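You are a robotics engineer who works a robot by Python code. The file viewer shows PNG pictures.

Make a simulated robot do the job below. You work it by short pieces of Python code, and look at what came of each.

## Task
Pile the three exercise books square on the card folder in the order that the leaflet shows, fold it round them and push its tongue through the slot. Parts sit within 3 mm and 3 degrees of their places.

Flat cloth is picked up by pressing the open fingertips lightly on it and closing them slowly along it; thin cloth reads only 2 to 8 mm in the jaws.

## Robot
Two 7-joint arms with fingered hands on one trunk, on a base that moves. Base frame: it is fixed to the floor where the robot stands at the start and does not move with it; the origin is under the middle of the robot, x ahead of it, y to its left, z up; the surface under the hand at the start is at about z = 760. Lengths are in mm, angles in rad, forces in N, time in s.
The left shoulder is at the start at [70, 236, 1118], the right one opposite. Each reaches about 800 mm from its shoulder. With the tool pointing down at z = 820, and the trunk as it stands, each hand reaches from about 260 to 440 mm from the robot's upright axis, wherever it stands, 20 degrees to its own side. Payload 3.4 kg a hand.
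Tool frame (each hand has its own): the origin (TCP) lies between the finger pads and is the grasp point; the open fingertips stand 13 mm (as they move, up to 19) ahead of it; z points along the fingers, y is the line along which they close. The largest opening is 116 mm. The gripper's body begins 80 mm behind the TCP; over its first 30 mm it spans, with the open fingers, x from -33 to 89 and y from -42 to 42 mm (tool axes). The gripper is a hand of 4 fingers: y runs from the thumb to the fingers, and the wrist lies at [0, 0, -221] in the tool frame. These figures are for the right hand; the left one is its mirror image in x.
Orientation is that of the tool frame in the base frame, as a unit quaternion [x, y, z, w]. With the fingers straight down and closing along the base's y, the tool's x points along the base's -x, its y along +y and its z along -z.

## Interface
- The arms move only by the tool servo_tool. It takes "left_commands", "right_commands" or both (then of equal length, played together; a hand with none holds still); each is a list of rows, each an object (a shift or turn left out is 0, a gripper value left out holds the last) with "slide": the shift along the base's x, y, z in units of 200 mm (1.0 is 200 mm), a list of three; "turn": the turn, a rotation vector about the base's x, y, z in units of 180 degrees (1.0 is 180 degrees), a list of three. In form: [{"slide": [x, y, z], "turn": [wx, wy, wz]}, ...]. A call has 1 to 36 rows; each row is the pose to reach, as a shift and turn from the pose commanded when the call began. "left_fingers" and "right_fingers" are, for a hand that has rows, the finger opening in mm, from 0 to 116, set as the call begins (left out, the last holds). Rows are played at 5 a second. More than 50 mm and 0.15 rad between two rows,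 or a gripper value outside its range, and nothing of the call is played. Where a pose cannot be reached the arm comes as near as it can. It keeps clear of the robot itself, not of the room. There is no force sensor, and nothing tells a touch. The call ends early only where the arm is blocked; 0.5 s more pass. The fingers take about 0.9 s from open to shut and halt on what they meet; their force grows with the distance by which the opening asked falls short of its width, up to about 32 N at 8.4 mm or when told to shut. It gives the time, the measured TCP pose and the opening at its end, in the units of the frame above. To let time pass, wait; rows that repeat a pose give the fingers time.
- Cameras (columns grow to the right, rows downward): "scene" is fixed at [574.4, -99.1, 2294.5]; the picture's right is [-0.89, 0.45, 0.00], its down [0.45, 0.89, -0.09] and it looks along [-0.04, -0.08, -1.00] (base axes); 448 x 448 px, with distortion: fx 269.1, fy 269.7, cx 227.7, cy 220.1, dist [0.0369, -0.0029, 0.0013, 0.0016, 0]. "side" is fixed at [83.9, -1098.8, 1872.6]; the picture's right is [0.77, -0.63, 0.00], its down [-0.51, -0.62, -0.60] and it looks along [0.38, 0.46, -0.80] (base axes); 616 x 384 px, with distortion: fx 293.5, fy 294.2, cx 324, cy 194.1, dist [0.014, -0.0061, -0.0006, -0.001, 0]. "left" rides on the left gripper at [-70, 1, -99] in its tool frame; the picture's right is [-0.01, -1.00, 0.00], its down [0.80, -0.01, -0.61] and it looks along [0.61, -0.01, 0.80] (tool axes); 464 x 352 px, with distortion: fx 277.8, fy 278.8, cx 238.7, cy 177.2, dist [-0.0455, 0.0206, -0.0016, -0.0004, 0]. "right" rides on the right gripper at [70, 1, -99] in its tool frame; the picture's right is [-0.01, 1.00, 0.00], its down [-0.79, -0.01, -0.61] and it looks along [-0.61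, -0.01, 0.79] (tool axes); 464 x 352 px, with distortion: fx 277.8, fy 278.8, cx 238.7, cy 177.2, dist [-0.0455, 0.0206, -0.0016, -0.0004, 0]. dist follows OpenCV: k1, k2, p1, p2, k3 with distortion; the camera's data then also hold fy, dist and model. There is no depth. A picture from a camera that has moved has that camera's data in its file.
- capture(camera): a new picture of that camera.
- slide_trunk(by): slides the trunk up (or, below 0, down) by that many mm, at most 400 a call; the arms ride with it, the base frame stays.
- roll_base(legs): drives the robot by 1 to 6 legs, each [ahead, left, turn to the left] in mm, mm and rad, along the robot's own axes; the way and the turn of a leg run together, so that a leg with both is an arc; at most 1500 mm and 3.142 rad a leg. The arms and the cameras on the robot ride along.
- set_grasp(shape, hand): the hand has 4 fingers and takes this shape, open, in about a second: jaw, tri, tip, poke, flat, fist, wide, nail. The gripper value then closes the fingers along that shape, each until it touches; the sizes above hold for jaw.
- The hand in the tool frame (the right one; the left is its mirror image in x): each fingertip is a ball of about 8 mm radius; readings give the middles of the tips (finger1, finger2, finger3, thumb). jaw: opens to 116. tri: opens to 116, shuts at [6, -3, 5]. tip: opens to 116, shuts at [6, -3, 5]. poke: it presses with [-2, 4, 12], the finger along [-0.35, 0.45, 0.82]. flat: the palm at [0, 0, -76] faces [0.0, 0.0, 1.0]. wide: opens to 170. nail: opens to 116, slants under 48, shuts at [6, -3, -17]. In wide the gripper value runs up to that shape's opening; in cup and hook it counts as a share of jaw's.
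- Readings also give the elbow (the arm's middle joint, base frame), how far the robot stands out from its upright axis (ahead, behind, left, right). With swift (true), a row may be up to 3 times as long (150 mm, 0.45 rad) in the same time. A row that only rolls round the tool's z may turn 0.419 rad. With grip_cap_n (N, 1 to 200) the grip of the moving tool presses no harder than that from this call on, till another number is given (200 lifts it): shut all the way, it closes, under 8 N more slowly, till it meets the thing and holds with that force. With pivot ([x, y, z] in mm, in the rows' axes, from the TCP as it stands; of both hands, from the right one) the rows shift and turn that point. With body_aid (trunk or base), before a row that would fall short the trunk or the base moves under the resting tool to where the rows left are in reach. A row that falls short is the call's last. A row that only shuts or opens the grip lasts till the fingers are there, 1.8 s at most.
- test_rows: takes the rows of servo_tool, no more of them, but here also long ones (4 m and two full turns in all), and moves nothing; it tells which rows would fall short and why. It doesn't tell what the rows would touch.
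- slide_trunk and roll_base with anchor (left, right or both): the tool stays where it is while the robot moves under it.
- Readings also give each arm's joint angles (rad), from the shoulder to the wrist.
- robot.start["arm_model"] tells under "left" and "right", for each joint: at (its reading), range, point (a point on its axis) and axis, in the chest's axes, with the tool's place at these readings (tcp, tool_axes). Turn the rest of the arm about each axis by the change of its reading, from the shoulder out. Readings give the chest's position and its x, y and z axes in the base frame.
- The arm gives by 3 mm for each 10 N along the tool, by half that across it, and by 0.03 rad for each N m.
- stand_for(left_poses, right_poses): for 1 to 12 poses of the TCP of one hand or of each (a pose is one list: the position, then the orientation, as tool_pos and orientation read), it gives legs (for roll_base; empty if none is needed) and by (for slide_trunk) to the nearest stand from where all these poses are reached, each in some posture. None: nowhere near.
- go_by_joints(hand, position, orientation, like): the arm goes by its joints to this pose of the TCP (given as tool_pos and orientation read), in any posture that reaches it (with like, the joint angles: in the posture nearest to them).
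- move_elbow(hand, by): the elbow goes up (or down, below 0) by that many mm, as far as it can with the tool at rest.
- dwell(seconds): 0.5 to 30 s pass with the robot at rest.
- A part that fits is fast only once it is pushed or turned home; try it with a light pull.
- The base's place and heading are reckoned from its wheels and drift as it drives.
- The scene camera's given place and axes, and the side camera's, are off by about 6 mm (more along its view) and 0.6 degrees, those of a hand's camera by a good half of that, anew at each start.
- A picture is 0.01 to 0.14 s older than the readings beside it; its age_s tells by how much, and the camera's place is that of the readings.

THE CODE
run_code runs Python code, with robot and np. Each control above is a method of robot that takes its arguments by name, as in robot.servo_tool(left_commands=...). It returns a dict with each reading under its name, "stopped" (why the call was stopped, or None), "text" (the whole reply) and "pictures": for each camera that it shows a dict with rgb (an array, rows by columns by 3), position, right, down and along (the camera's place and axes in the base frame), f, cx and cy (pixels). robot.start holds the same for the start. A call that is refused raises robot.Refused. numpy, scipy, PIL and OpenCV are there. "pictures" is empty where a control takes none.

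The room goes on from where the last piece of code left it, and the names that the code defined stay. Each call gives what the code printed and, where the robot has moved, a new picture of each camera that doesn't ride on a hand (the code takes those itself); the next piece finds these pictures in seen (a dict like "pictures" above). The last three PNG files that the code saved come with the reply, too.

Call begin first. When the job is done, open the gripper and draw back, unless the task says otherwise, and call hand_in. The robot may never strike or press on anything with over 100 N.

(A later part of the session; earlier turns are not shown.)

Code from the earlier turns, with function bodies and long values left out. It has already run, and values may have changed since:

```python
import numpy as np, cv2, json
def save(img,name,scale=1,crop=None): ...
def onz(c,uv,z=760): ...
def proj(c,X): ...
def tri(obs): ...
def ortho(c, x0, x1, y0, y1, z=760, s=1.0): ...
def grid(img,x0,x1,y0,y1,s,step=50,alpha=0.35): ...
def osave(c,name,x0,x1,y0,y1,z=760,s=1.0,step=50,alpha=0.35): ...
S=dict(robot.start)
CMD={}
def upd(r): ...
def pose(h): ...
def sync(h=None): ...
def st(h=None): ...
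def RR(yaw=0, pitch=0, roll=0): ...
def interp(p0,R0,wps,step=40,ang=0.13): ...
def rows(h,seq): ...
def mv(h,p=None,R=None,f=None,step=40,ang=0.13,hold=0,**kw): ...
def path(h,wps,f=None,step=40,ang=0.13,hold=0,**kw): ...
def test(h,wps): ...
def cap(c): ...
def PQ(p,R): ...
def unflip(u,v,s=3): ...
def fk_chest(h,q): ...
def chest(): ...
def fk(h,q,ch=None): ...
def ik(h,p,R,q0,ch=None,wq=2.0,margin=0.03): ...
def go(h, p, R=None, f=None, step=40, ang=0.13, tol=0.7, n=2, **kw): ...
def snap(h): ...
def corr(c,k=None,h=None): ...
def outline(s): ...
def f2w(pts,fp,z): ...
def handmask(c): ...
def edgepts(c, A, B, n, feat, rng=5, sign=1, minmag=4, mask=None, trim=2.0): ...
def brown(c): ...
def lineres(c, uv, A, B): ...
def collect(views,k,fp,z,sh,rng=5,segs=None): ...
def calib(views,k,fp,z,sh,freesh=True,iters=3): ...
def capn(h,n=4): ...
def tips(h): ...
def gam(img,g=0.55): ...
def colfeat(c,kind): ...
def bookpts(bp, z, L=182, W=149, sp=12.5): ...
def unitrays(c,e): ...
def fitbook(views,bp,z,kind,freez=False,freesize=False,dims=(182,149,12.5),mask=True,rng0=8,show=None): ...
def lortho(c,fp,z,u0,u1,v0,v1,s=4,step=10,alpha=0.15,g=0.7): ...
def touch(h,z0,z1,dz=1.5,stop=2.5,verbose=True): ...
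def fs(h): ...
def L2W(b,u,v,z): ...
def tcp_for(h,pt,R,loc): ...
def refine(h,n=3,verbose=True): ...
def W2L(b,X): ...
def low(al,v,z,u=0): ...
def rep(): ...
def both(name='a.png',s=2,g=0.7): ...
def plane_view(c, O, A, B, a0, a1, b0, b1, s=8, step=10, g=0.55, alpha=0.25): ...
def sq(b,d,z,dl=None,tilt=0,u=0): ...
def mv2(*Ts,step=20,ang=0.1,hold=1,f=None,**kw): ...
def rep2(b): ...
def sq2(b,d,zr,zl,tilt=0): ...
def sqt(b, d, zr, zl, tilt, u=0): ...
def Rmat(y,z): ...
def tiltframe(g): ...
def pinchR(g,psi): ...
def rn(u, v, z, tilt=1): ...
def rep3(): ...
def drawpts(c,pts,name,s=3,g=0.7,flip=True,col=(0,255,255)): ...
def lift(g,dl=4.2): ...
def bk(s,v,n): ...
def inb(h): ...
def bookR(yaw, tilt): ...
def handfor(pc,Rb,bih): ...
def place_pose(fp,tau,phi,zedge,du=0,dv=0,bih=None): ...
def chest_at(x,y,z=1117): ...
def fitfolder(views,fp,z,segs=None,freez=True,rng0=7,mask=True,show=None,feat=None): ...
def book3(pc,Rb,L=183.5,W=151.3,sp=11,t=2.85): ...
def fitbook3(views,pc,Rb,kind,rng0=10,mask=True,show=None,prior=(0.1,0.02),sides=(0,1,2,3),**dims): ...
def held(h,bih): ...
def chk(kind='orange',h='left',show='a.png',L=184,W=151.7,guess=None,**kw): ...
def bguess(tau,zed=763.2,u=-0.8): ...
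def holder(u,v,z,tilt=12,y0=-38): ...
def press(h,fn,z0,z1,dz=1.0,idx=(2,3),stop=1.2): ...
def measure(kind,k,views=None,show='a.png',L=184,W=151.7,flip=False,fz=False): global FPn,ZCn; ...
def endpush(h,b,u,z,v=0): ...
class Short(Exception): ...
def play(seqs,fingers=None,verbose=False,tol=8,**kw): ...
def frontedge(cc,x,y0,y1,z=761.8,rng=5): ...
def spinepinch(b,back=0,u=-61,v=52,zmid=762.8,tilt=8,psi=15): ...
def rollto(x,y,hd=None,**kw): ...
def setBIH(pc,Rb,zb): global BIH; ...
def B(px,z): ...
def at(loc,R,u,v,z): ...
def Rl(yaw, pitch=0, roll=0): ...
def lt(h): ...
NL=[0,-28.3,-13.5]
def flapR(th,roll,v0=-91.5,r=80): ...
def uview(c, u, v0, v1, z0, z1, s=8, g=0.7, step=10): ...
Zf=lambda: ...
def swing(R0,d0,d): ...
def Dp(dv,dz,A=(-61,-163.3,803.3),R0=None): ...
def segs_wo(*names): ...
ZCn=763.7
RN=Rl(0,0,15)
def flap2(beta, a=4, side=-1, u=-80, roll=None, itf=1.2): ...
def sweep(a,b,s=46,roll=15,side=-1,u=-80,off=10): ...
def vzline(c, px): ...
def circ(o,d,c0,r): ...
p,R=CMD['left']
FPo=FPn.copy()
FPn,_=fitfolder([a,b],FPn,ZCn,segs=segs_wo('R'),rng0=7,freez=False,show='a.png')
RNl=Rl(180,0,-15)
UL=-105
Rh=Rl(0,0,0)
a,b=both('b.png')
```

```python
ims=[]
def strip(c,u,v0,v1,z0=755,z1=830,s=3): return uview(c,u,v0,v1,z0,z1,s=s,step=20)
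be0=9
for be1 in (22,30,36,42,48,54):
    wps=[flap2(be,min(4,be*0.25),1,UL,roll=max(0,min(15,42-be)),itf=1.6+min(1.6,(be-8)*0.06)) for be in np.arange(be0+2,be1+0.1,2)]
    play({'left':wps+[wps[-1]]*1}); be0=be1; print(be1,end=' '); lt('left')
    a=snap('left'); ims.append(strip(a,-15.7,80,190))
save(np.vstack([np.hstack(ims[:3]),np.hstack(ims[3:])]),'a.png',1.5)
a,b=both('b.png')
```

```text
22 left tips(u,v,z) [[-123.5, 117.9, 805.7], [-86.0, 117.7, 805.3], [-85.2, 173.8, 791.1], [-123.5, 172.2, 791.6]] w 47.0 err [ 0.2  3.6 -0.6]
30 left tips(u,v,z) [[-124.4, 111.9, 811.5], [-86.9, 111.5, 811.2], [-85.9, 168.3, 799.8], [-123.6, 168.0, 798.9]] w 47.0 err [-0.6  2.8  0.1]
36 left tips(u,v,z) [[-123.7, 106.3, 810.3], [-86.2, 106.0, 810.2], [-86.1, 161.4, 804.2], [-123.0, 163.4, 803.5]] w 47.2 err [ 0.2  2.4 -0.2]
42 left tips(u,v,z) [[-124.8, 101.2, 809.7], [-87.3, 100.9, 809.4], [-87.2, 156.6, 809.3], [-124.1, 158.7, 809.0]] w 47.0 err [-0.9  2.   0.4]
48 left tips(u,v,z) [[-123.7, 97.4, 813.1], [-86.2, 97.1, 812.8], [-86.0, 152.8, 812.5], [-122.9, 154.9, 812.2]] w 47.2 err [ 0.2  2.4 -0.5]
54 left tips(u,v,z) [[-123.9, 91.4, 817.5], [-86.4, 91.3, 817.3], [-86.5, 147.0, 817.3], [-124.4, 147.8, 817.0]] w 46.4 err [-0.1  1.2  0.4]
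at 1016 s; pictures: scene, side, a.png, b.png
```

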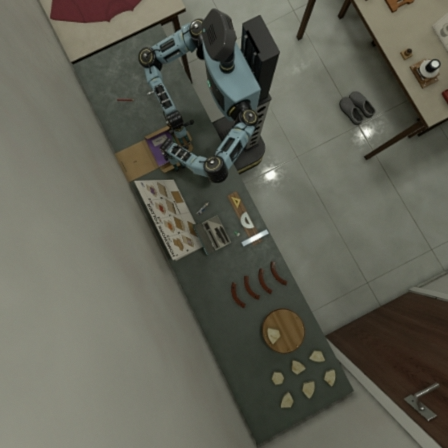

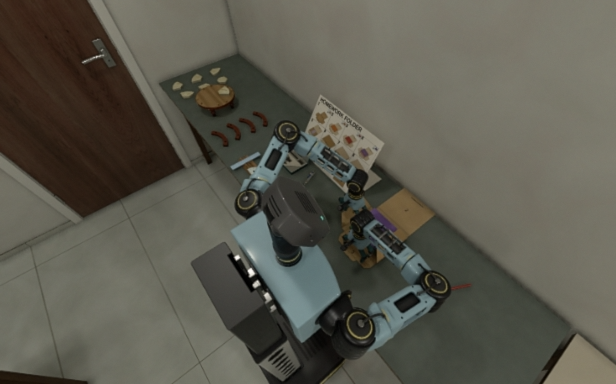

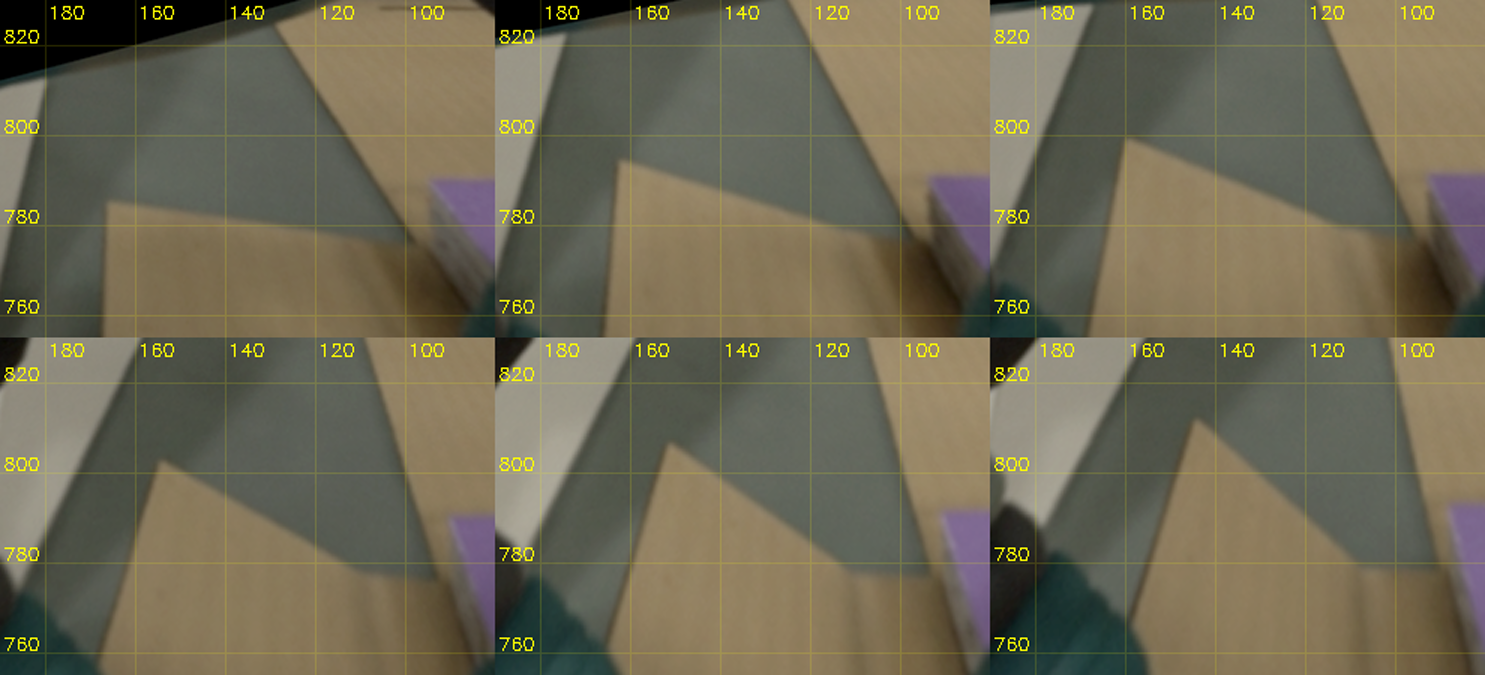

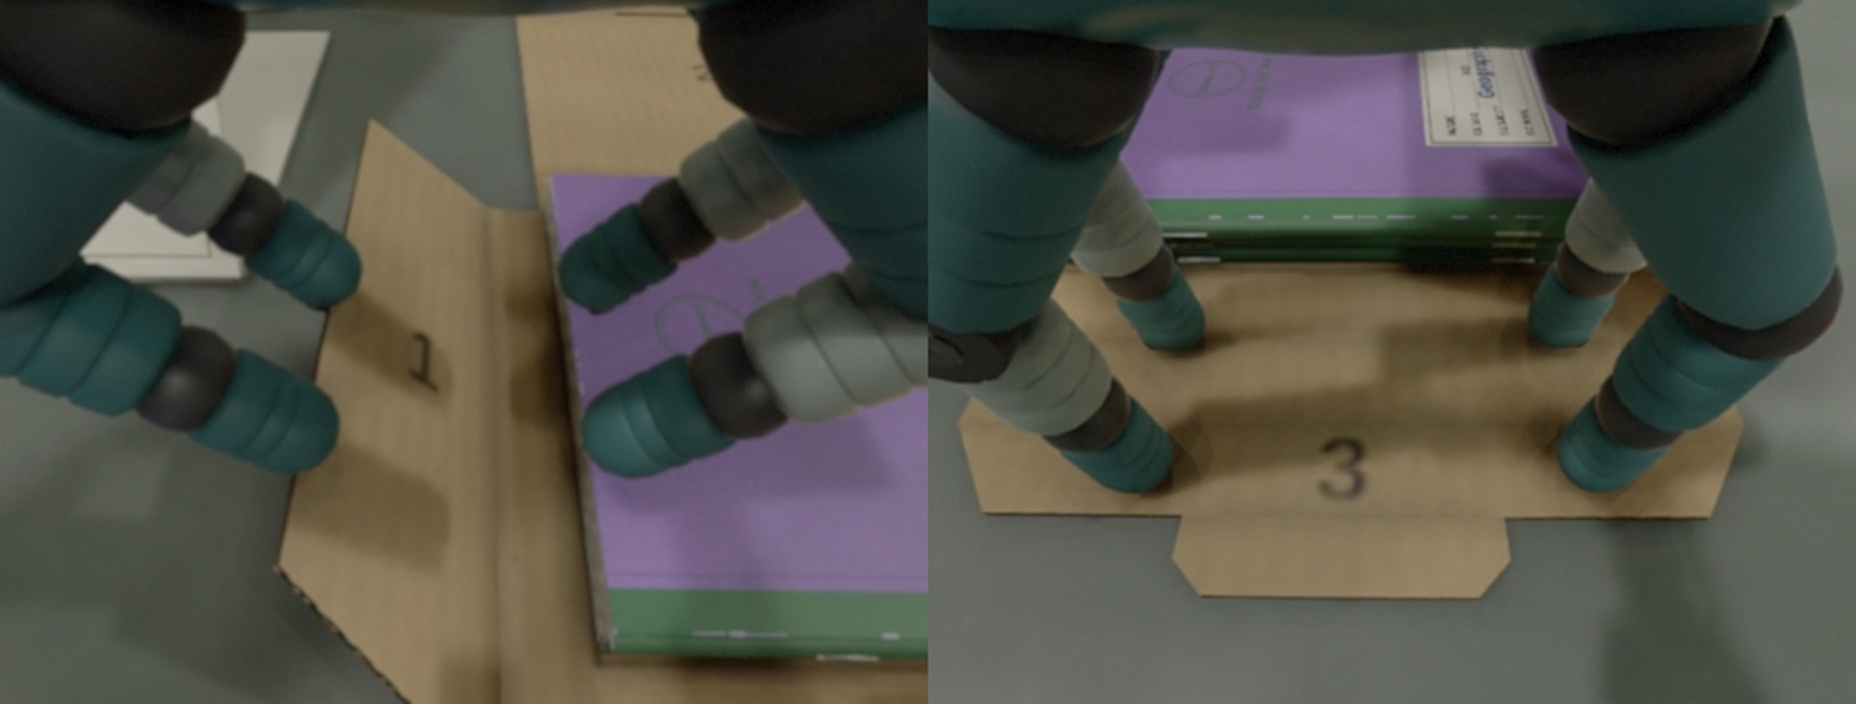

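```python
path('left',[at(NL,Rl(180,0,-5),UL,160,816),at(NL,Rl(180,0,-15),UL,182,812)],step=5,ang=0.06,hold=1)
mv('left',*at(NL,Rl(180,0,-22),UL,182,800),step=5,ang=0.06,hold=2)
a,b=both('b.png')
FPo=FPn.copy()
FPn,_=fitfolder([a,b],FPn,ZCn,segs=segs_wo('R','L'),rng0=12,freez=False)
print(W2L(FPo,[[FPn[0],FPn[1],0]])); fy=np.degrees(FPn[2])
save(uview(a,-15.7,80,190,750,830,s=6),'a.png'); lt('left'); lt('right')
```

```text
folder [ 742.17 -739.99] yaw 1.77 z 763.7 n 76 med 0.31
[[-0.12 -5.18  0.  ]]
left tips(u,v,z) [[-126.3, 133.9, 821.4], [-88.8, 134.1, 821.3], [-89.4, 185.7, 800.5], [-127.3, 185.9, 799.9]] w 46.4 err [-1.2  0.  -0.4]
right tips(u,v,z) [[-214.5, 42.5, 769.7], [-176.5, 44.0, 769.4], [-174.5, -51.6, 770.2], [-212.5, -53.0, 769.0]] w 79.6 err [1.2 0.5 4.2]
at 1020 s; pictures: scene, side, b.png, a.png
```

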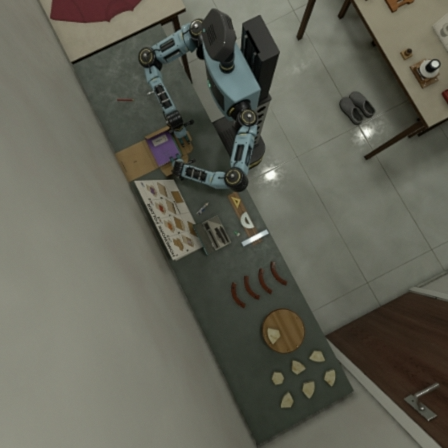

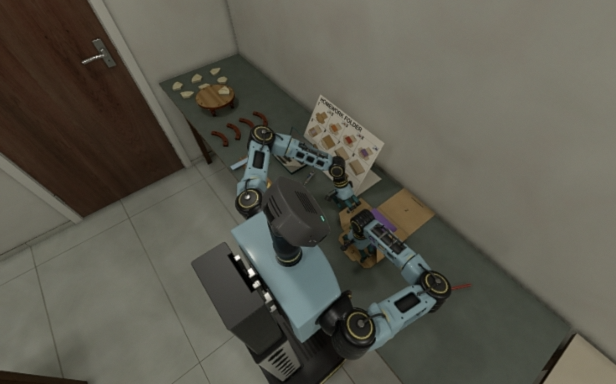

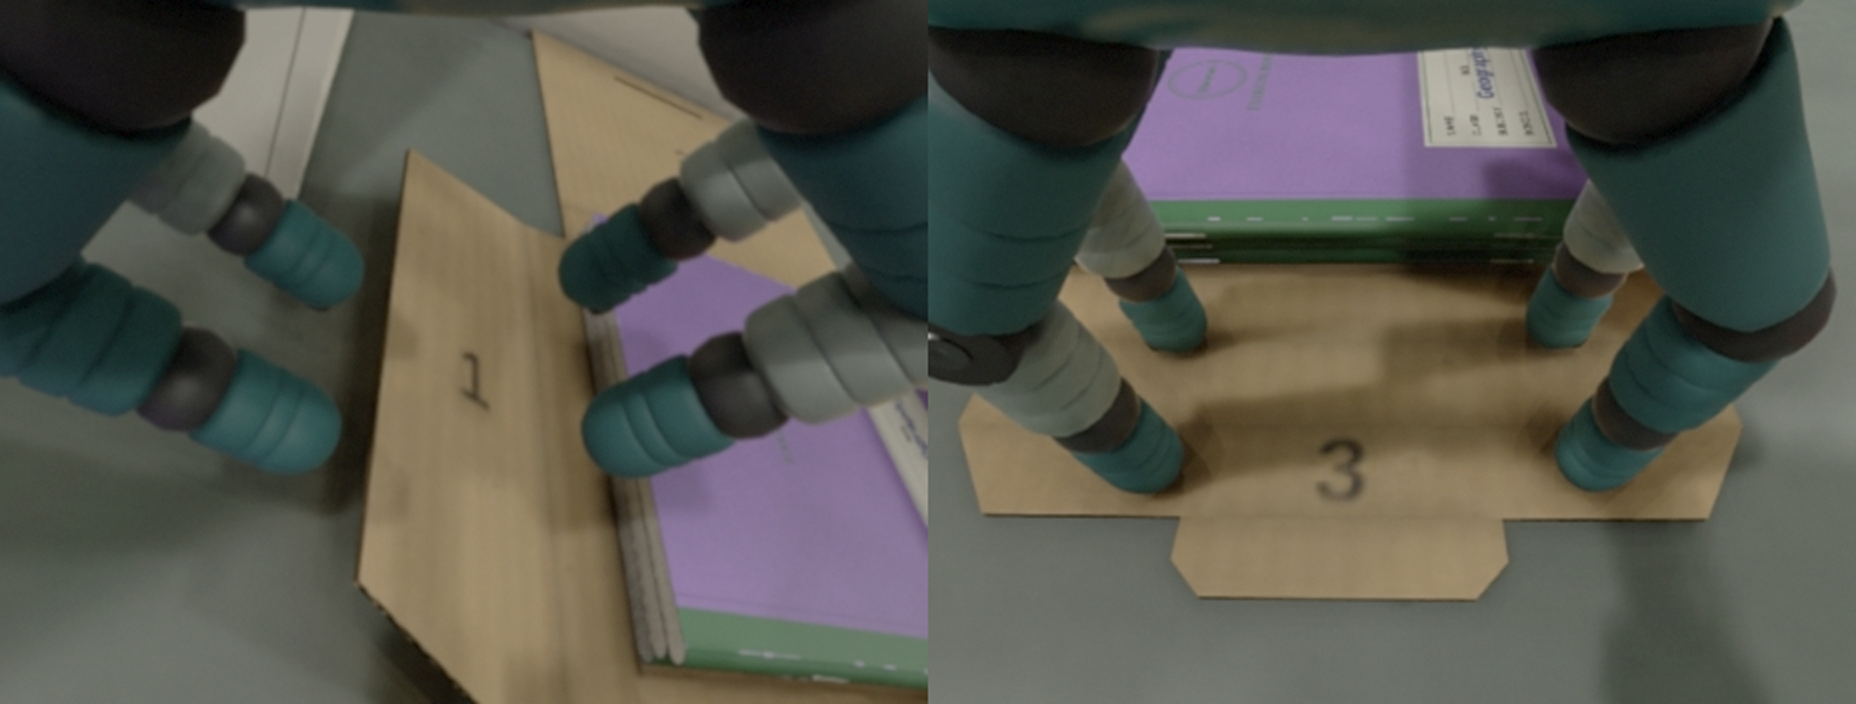

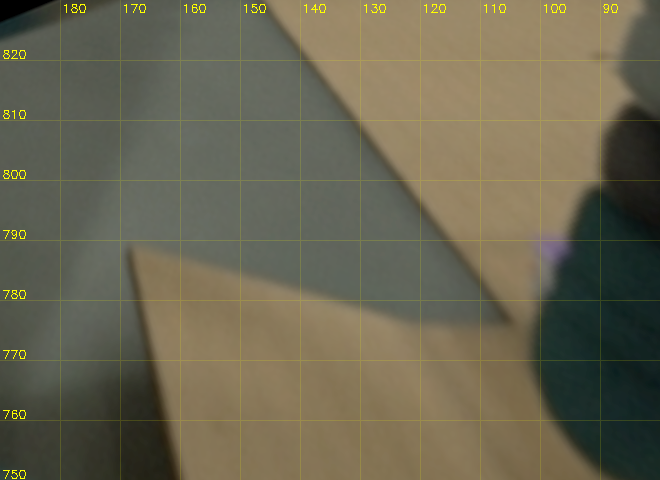

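```python
UL=-82
path('left',[at(NL,Rl(180,0,-24),UL,186,790),at(NL,Rl(180,0,-24),UL,182,772),at(NL,Rl(180,0,-24),UL,165,772)],step=5,ang=0.06,hold=1); lt('left')
ph1=[(3,27,48,24),(8,33,46,24),(14,37,46,24)]+[(a_,38,46,24-(a_-15)*0.16) for a_ in np.arange(20,71,5)]
path('left',[sweep(*x,side=1,u=UL) for x in ph1],step=4,ang=0.05,hold=2); lt('left')
a,b=both('b.png')
RRh=Rl(90,0,12)
test('right',[at([0,0,5],Rh,-200,-30,880),at([19,0,5],RRh,-78,-85,870),at([19,0,5],RRh,-78,-72,788)])
```

```text
left tips(u,v,z) [[-100.6, 113.8, 795.0], [-63.1, 113.8, 794.7], [-63.6, 164.7, 772.0], [-101.5, 165.1, 771.7]] w 46.4 err [ 0.   0.2 -0.7]
left tips(u,v,z) [[-101.3, 40.3, 841.4], [-63.8, 40.0, 841.1], [-63.8, 93.6, 826.0], [-101.6, 94.4, 825.6]] w 46.8 err [-0.4 -1.3 -1.5]
every row is in reach
right fingertips at the last pose, as now bent (base frame): [[619.0, -815.0, 788.0], [618.0, -778.0, 797.0], [714.0, -775.0, 795.0], [715.0, -813.0, 787.0]]
at 1031 s; pictures: scene, side, b.png
```

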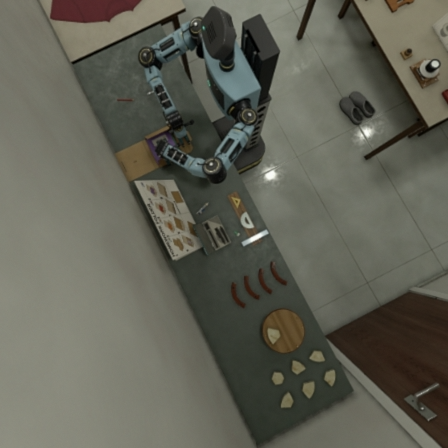

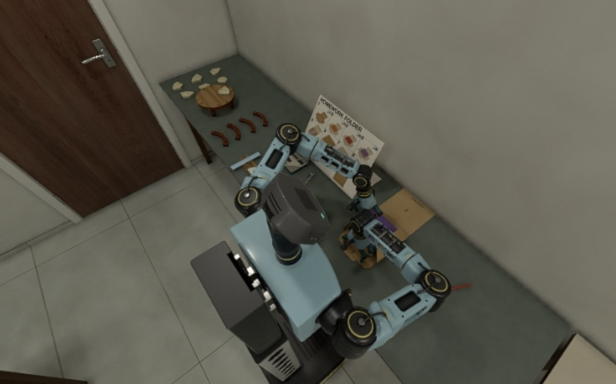

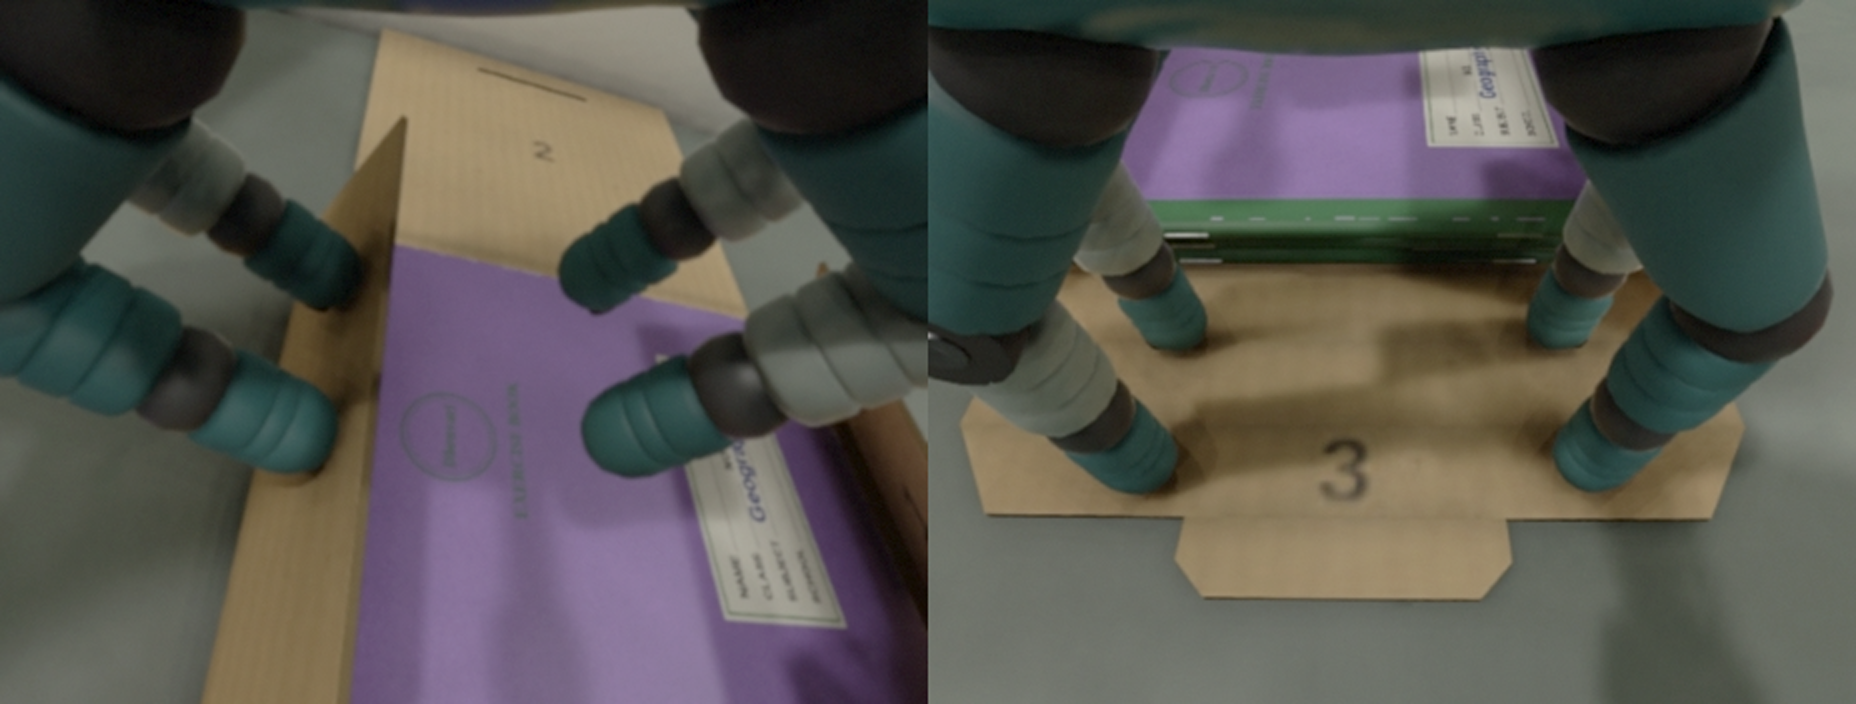

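```python
mv('right',*at([0,0,5],Rh,-196,-8,776),step=3)
mv('right',*at([0,0,5],Rh,-205,-20,865),step=20)
RRh=Rl(90,0,8); UP=[-19,0,5]
path('right',[at([0,0,5],Rl(30),-170,-70,875),at(UP,RRh,-78,-78,865)],step=25,ang=0.12,hold=1)
mv('right',*at(UP,RRh,-78,-76,836),step=10,hold=1); refine('right')
path('right',[at(UP,RRh,-78,v,z) for v,z in [(-71,825),(-59.5,815),(-51,805),(-45,798),(-43,793.5)]],step=3,hold=2); lt('right')
a,b=both('b.png')
ph2=[(min(90,70+(b_-38)*1.2),b_,45,16+(b_-38)*0.12) for b_ in (42,46,50,55,60,65,70,75,80,85,90,93)]
test('left',[sweep(*x,side=1,u=UL) for x in ph2[::3]+ph2[-1:]])
```

```text
offset [ 1.24 -0.93 -0.41] sd [0.   0.08 0.28] rot [ 0.11  0.05 -0.14]
right tips(u,v,z) [[-125.0, -79.5, 790.4], [-127.2, -42.3, 797.0], [-30.8, -41.9, 795.1], [-29.9, -80.4, 790.4]] w 80.5 err [-0.9  1.   2.1]
every row is in reach
left fingertips at the last pose, as now bent (base frame): [[641.0, -748.0, 810.0], [679.0, -747.0, 810.0], [677.0, -695.0, 788.0], [639.0, -696.0, 787.0]]
at 1046 s; pictures: scene, side, b.png
```

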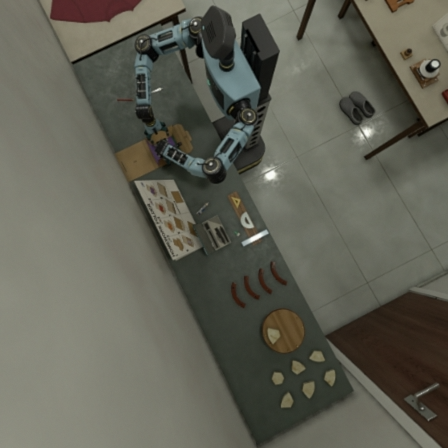

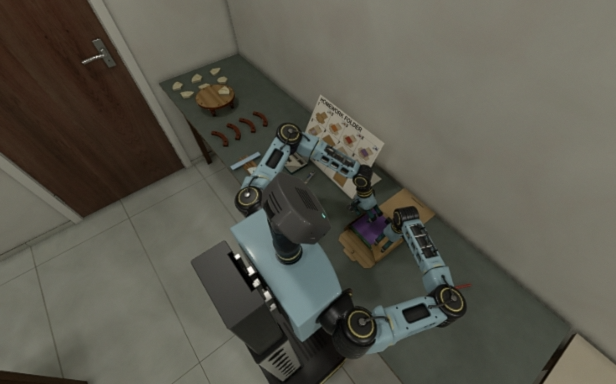

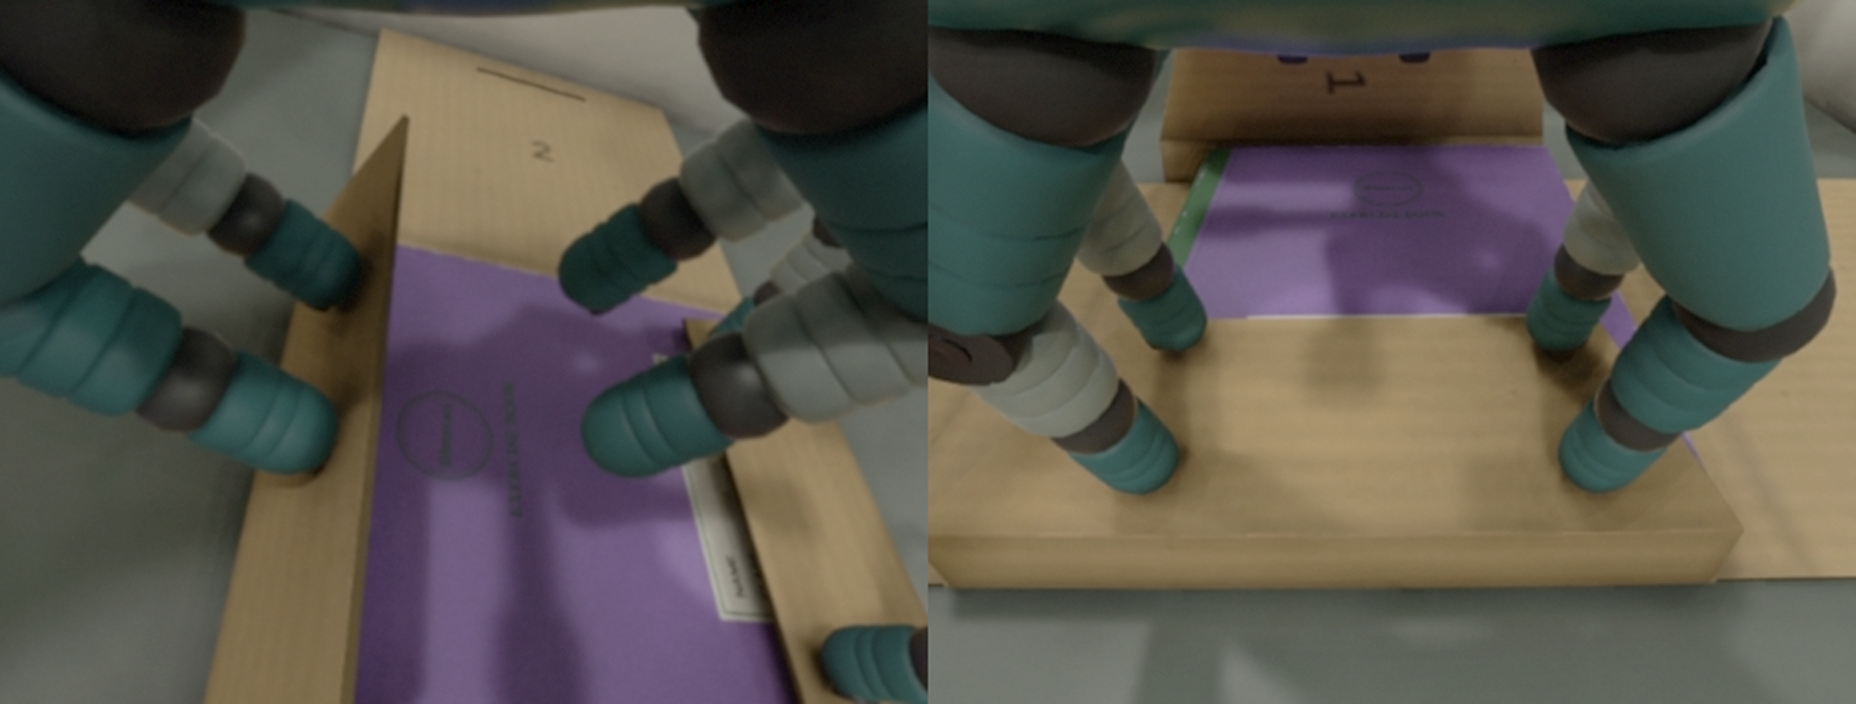

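```python
path('left',[sweep(*x,side=1,u=UL) for x in ph2],step=3,ang=0.05,hold=4); lt('left')
a,b=both('b.png')
upd(robot.dwell(seconds=1.5))
path('left',[sweep(90,b_,47,20,side=1,u=UL) for b_ in (85,75,65,55,45)],step=4,hold=1)
mv('left',*at(NL,Rl(180,5,-10),-130,100,875),step=12,hold=0)
path('right',[at(UP,RRh,-78,v,z) for v,z in [(-45,798),(-51,805),(-59.5,815),(-71,825),(-78,840),(-80,870)]],step=4,hold=1)
path('right',[at([0,0,5],Rl(30),-170,-90,875),at([0,0,0],Rl(5,20),-200,-70,830)],f=116,step=25,ang=0.12,hold=0)
mv('left',*at([0,0,0],Rl(175,20),-200,100,830),f=116,step=20,hold=3)
a,b=both('c.png')
FPo=FPn.copy()
FPn,_=fitfolder([a,b],FPn,ZCn,segs=segs_wo('R','L'),rng0=7,freez=False)
print(W2L(FPo,[[FPn[0],FPn[1],0]])); fy=np.degrees(FPn[2])
save(np.hstack([uview(a,-151,65,110,755,800,s=14,step=5),uview(b,-151,-110,-65,755,800,s=14,step=5)]),'a.png')
```

```text
left tips(u,v,z) [[-100.9, -6.4, 812.5], [-63.4, -6.7, 812.4], [-62.3, 46.1, 791.1], [-100.9, 45.8, 790.3]] w 46.9 err [ 0.1 -2.6  1.1]
folder [ 741.7  -740.84] yaw 1.58 z 763.69 n 216 med 0.23
[[-0.5  -0.83  0.  ]]
at 1071 s; pictures: scene, side, b.png, c.png, a.png
```

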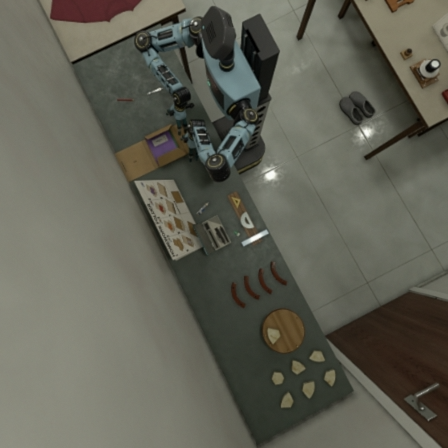

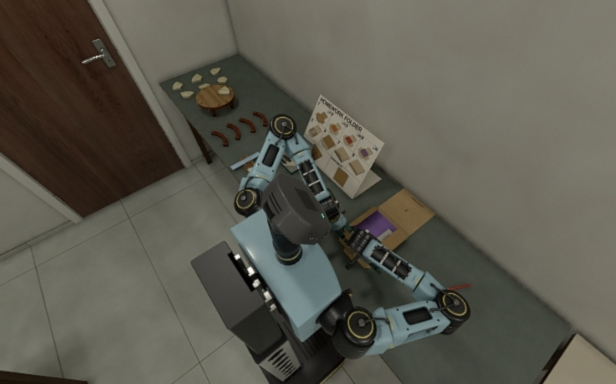

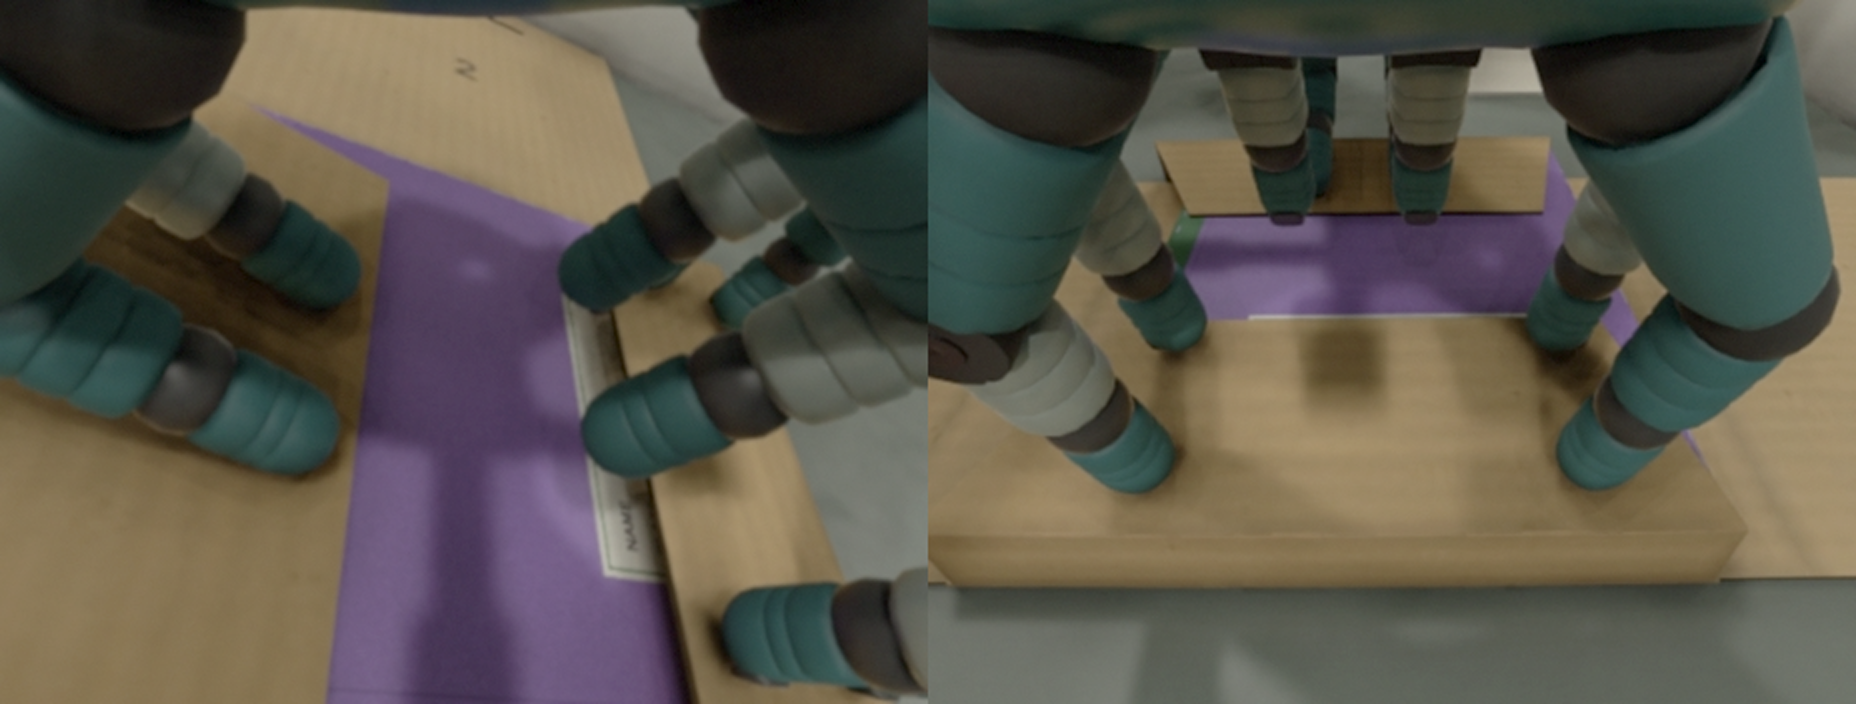

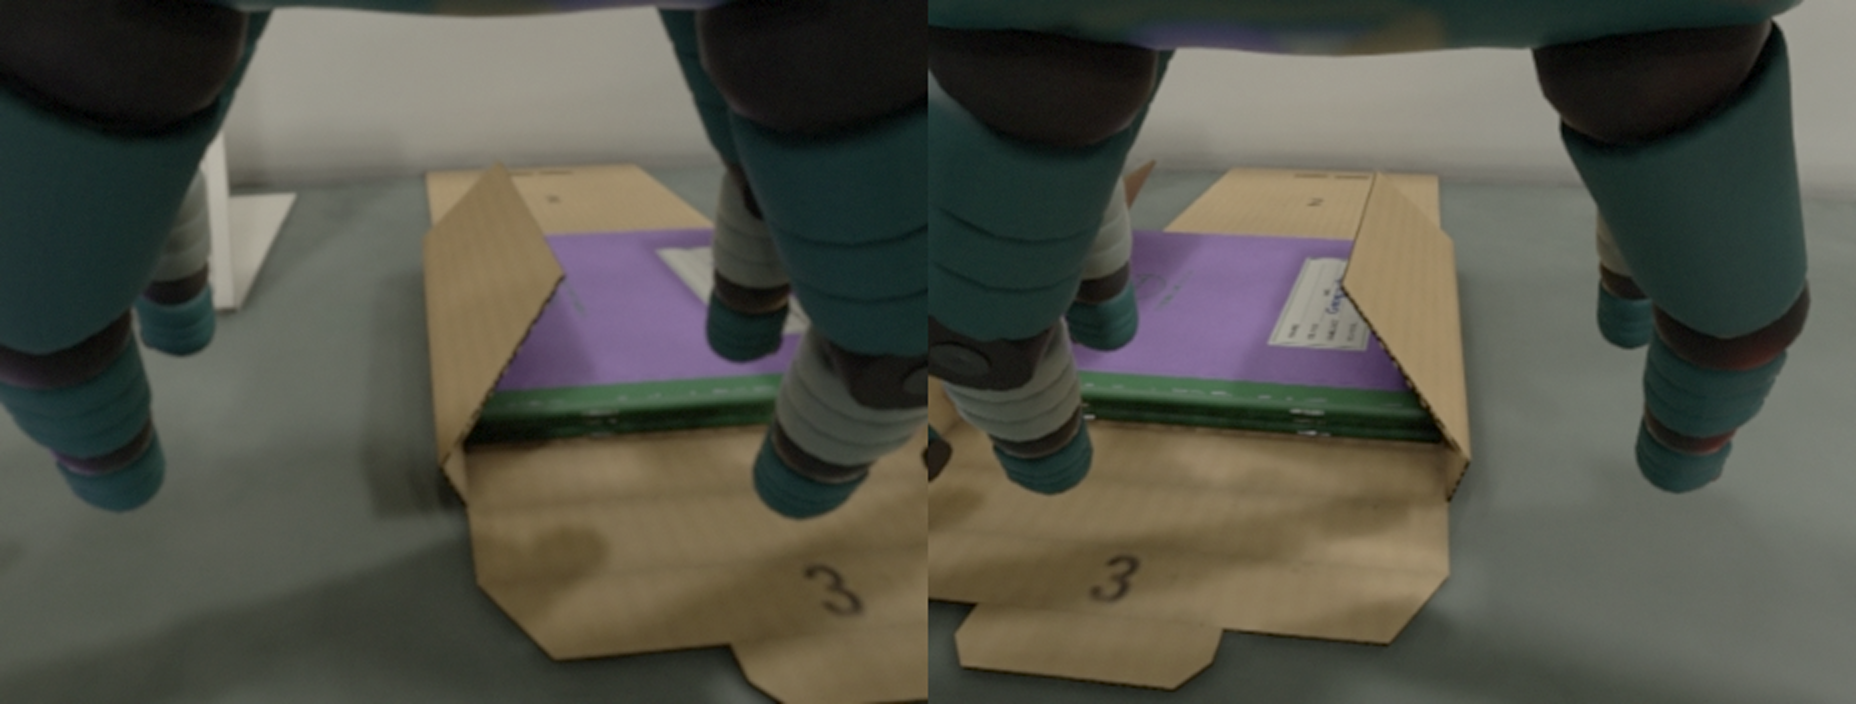

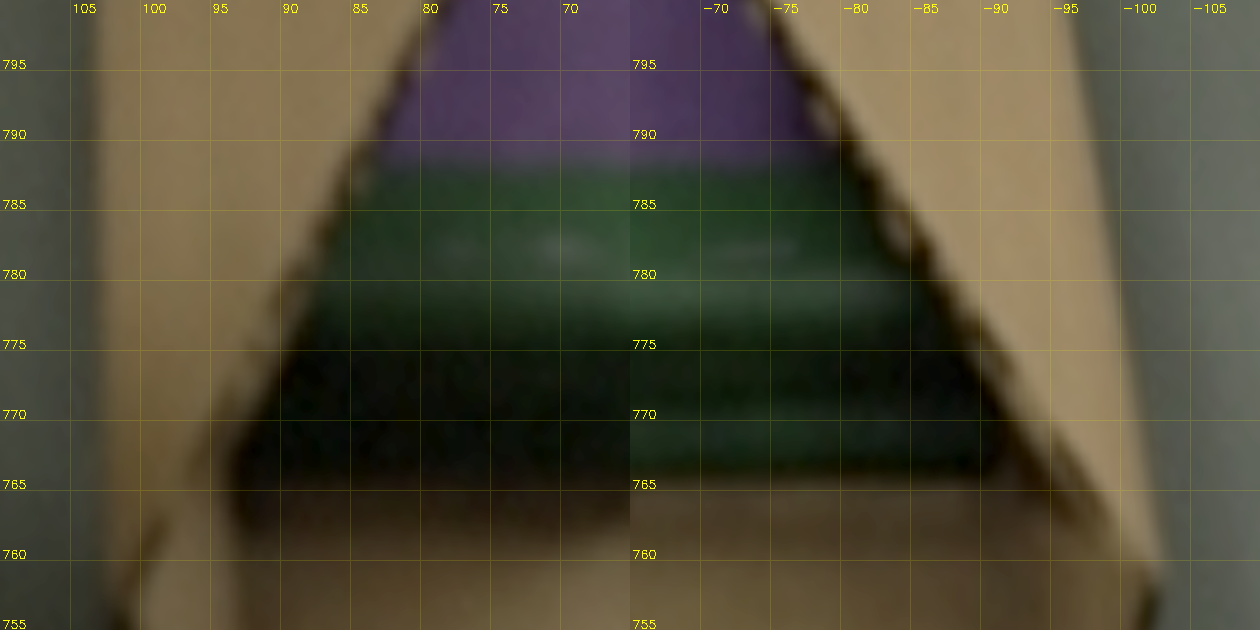

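```python
mv('left',*at([0,0,0],Rl(175,10),-180,110,900),step=25)
mv('right',*at([0,0,0],Rl(0,0),-100,-190,930),step=25)
mv('left',*at([0,0,0],Rl(90,0,-25),-100,30,940),step=25,ang=0.12,hold=1)
ims=[]
upd(robot.set_grasp(shape='poke',hand='right')); sync('right')
print(S['right_gripper_width'],np.array(S['right_fingertips']).round(1).tolist())
a,b=both('a.png')
mv('right',f=0,hold=5); print(S['right_gripper_width'],np.array(S['right_fingertips']).round(1).tolist())
a,b=both('b.png')
st()
```

```text
0.0 [[18.6, 13.2, -16.6], [-18.4, 12.3, -16.9], [-19.0, -12.1, -18.5], [1.3, 2.4, 6.0]]
0.0 [[19.1, 12.5, -21.3], [-19.1, 11.9, -20.7], [-19.2, -12.3, -20.5], [1.0, 0.1, 5.8]]
left [ 641.7 -714.4  938.1] x [ 0.02 -0.91  0.42] y [-1.   -0.02  0.  ] z [ 0.01 -0.42 -0.91] w 115.5 q [ 1.87  0.75 -1.82  1.87  1.99 -1.09 -2.13] el [ 464.5 -369.4 1168.1]
right [ 646.  -932.6  930. ] x [-1.   -0.03  0.  ] y [-0.03  1.    0.01] z [-0.    0.01 -1.  ] w 0.0 q [ 1.48  0.81 -1.33  1.9   1.57 -1.75 -0.49] el [  484.  -1187.7  1095.3]
t 1080.4 base [194.9, -778.1, 0.025] chest [197.2, -780.9, 1110.4] out [525.0, 263.0, 471.0, 483.0]
at 1080 s; pictures: scene, side, a.png, b.png
```

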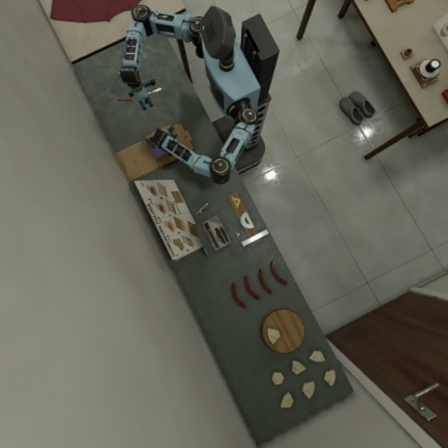

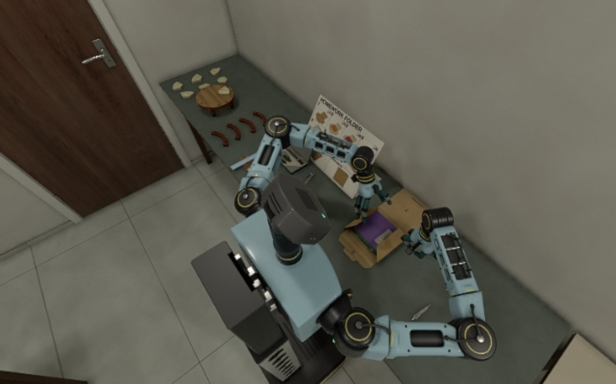

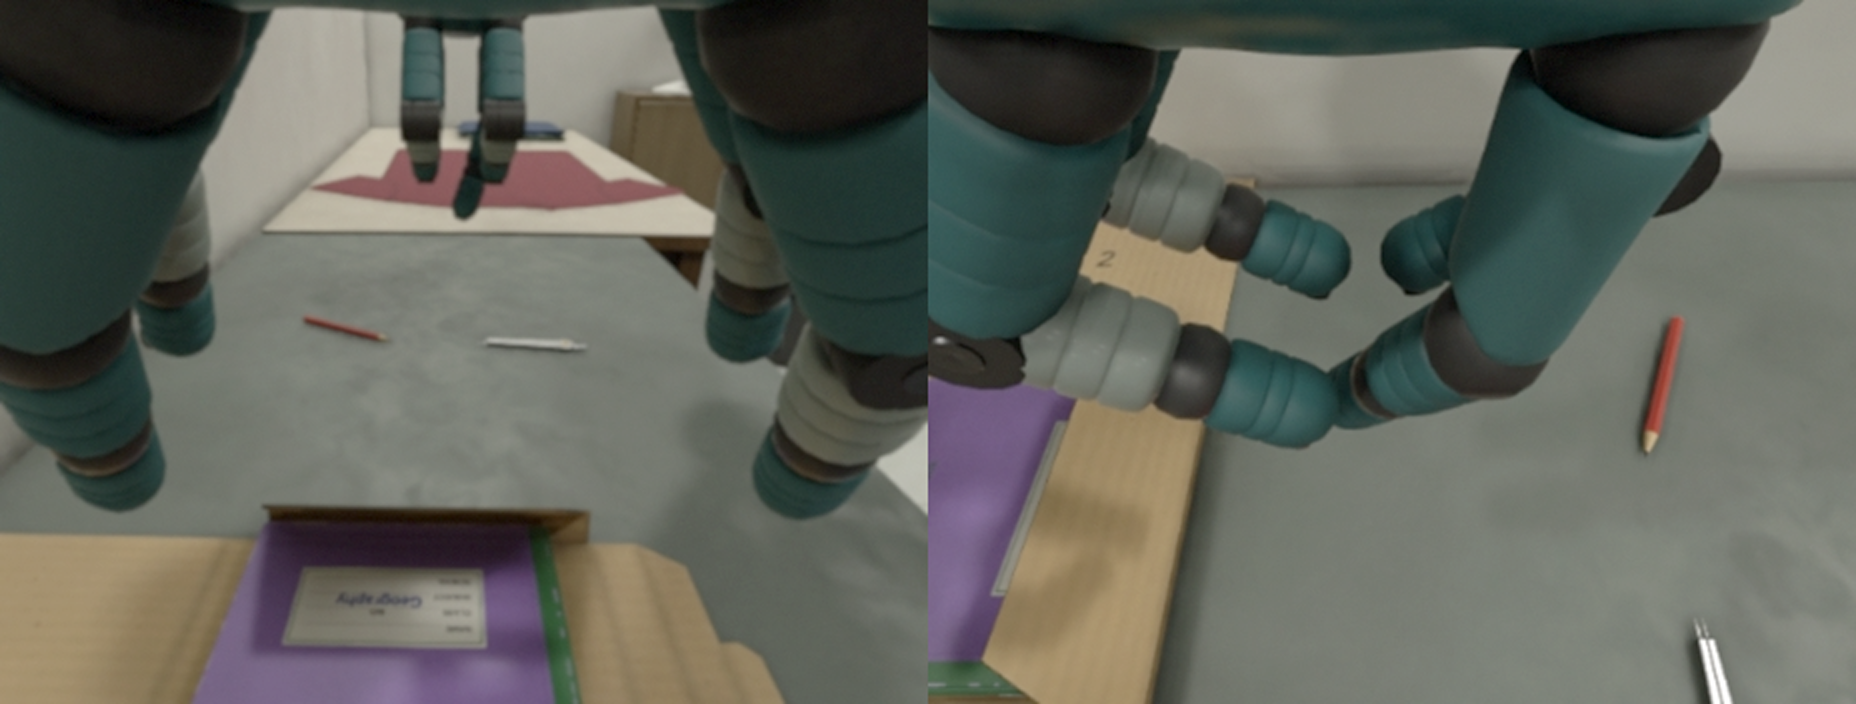

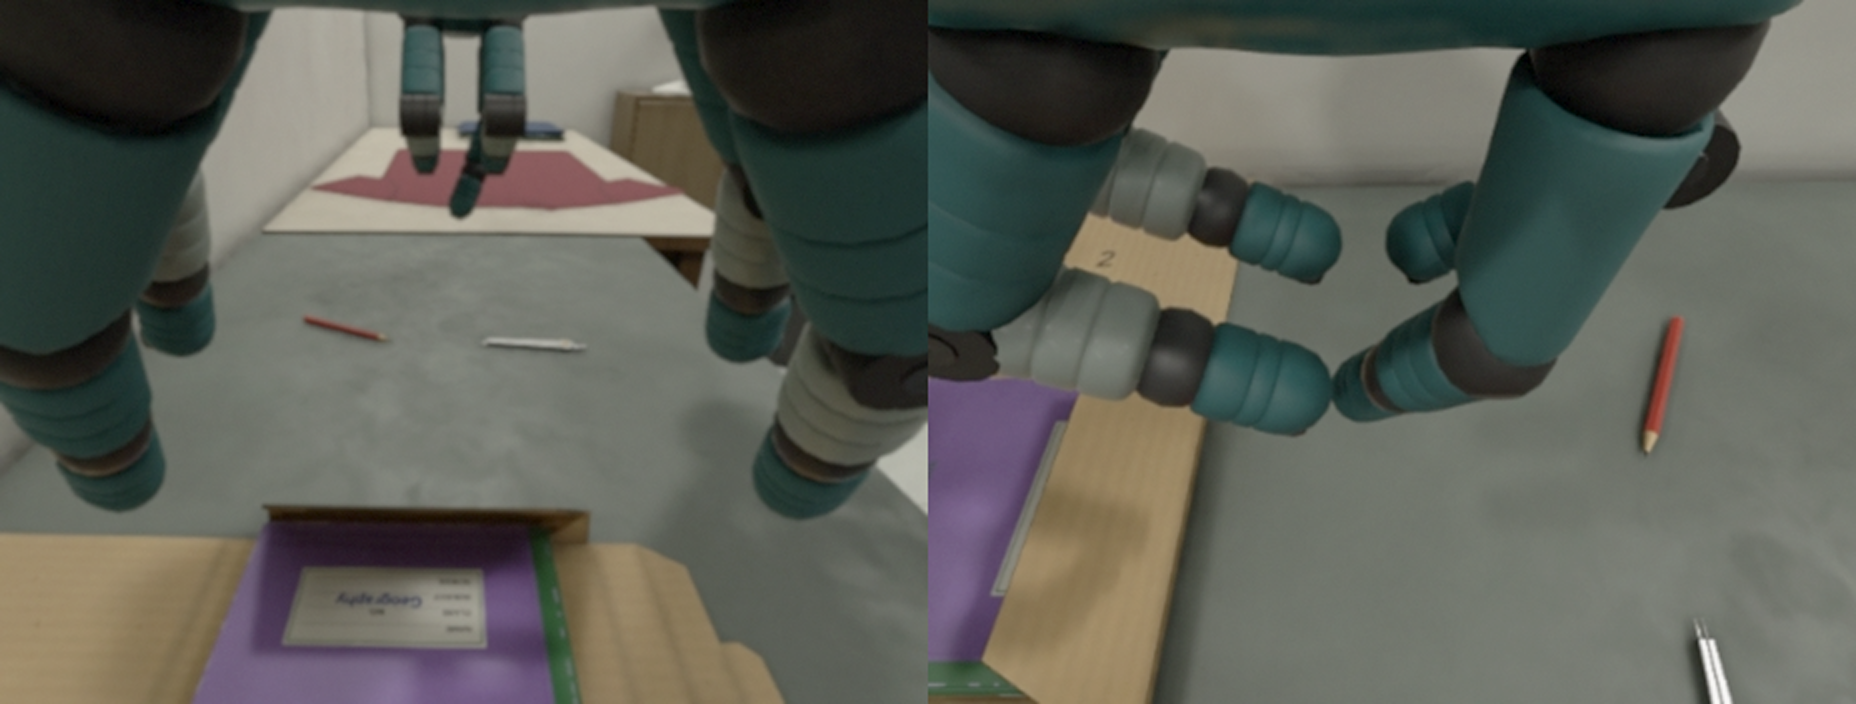

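```python
upd(robot.set_grasp(shape='nail',hand='right')); sync('right')
mv('right',f=47,hold=3)
def lidpt(a,b,s,off=0):
    # (u,z) of a point on the lid, s from its crease, off along its inner normal; hinge plane z=761.5
    A_,B_=np.radians(a),np.radians(a+b)
    return 24*np.cos(A_)+s*np.cos(B_)-off*np.sin(B_),761.5+24*np.sin(A_)+s*np.sin(B_)+off*np.cos(B_)
def nat(th):
    # natural split of the lid angle between the two creases
    b=min(th*0.42,17); return th-b,b
def lidhook(th,s=76,v=-93,roll=15,off=7.5,pitch=None):
    u,z=lidpt(*nat(th),s,off); return at(NL,Rl(0,th if pitch is None else pitch,roll),u,v,z)
print(np.round(Rl(0,40,15).as_matrix(),2))
test('right',[at(NL,RN,100,-104,850),at(NL,RN,100,-104,767),lidhook(0),lidhook(20),lidhook(40),lidhook(58)])
test('left',[at([0,0,5],Rl(150),-190,30,900),at([0,0,5],Rl(180),-196,5,850),at([0,0,5],Rl(180),-196,5,764)])
```

```text
[[-0.77 -0.19  0.61]
 [-0.02  0.96  0.28]
 [-0.64  0.2  -0.74]]
right hand would fall short: row 1, 2, 3 (row 1: the arm is stretched; short by 20.0 mm and 0.017 rad; another posture of the arm reaches the last pose; with body_aid the robot looks for a place from which the rows are in reach)
right fingertips at the last pose, as now bent (base frame): [[772.0, -778.0, 837.0], [792.0, -778.0, 870.0], [806.0, -831.0, 862.0], [786.0, -832.0, 830.0]]
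every row is in reach
left fingertips at the last pose, as now bent (base frame): [[528.0, -809.0, 764.0], [566.0, -808.0, 763.0], [563.0, -676.0, 763.0], [525.0, -677.0, 763.0]]
at 1084 s; pictures: scene, side
```

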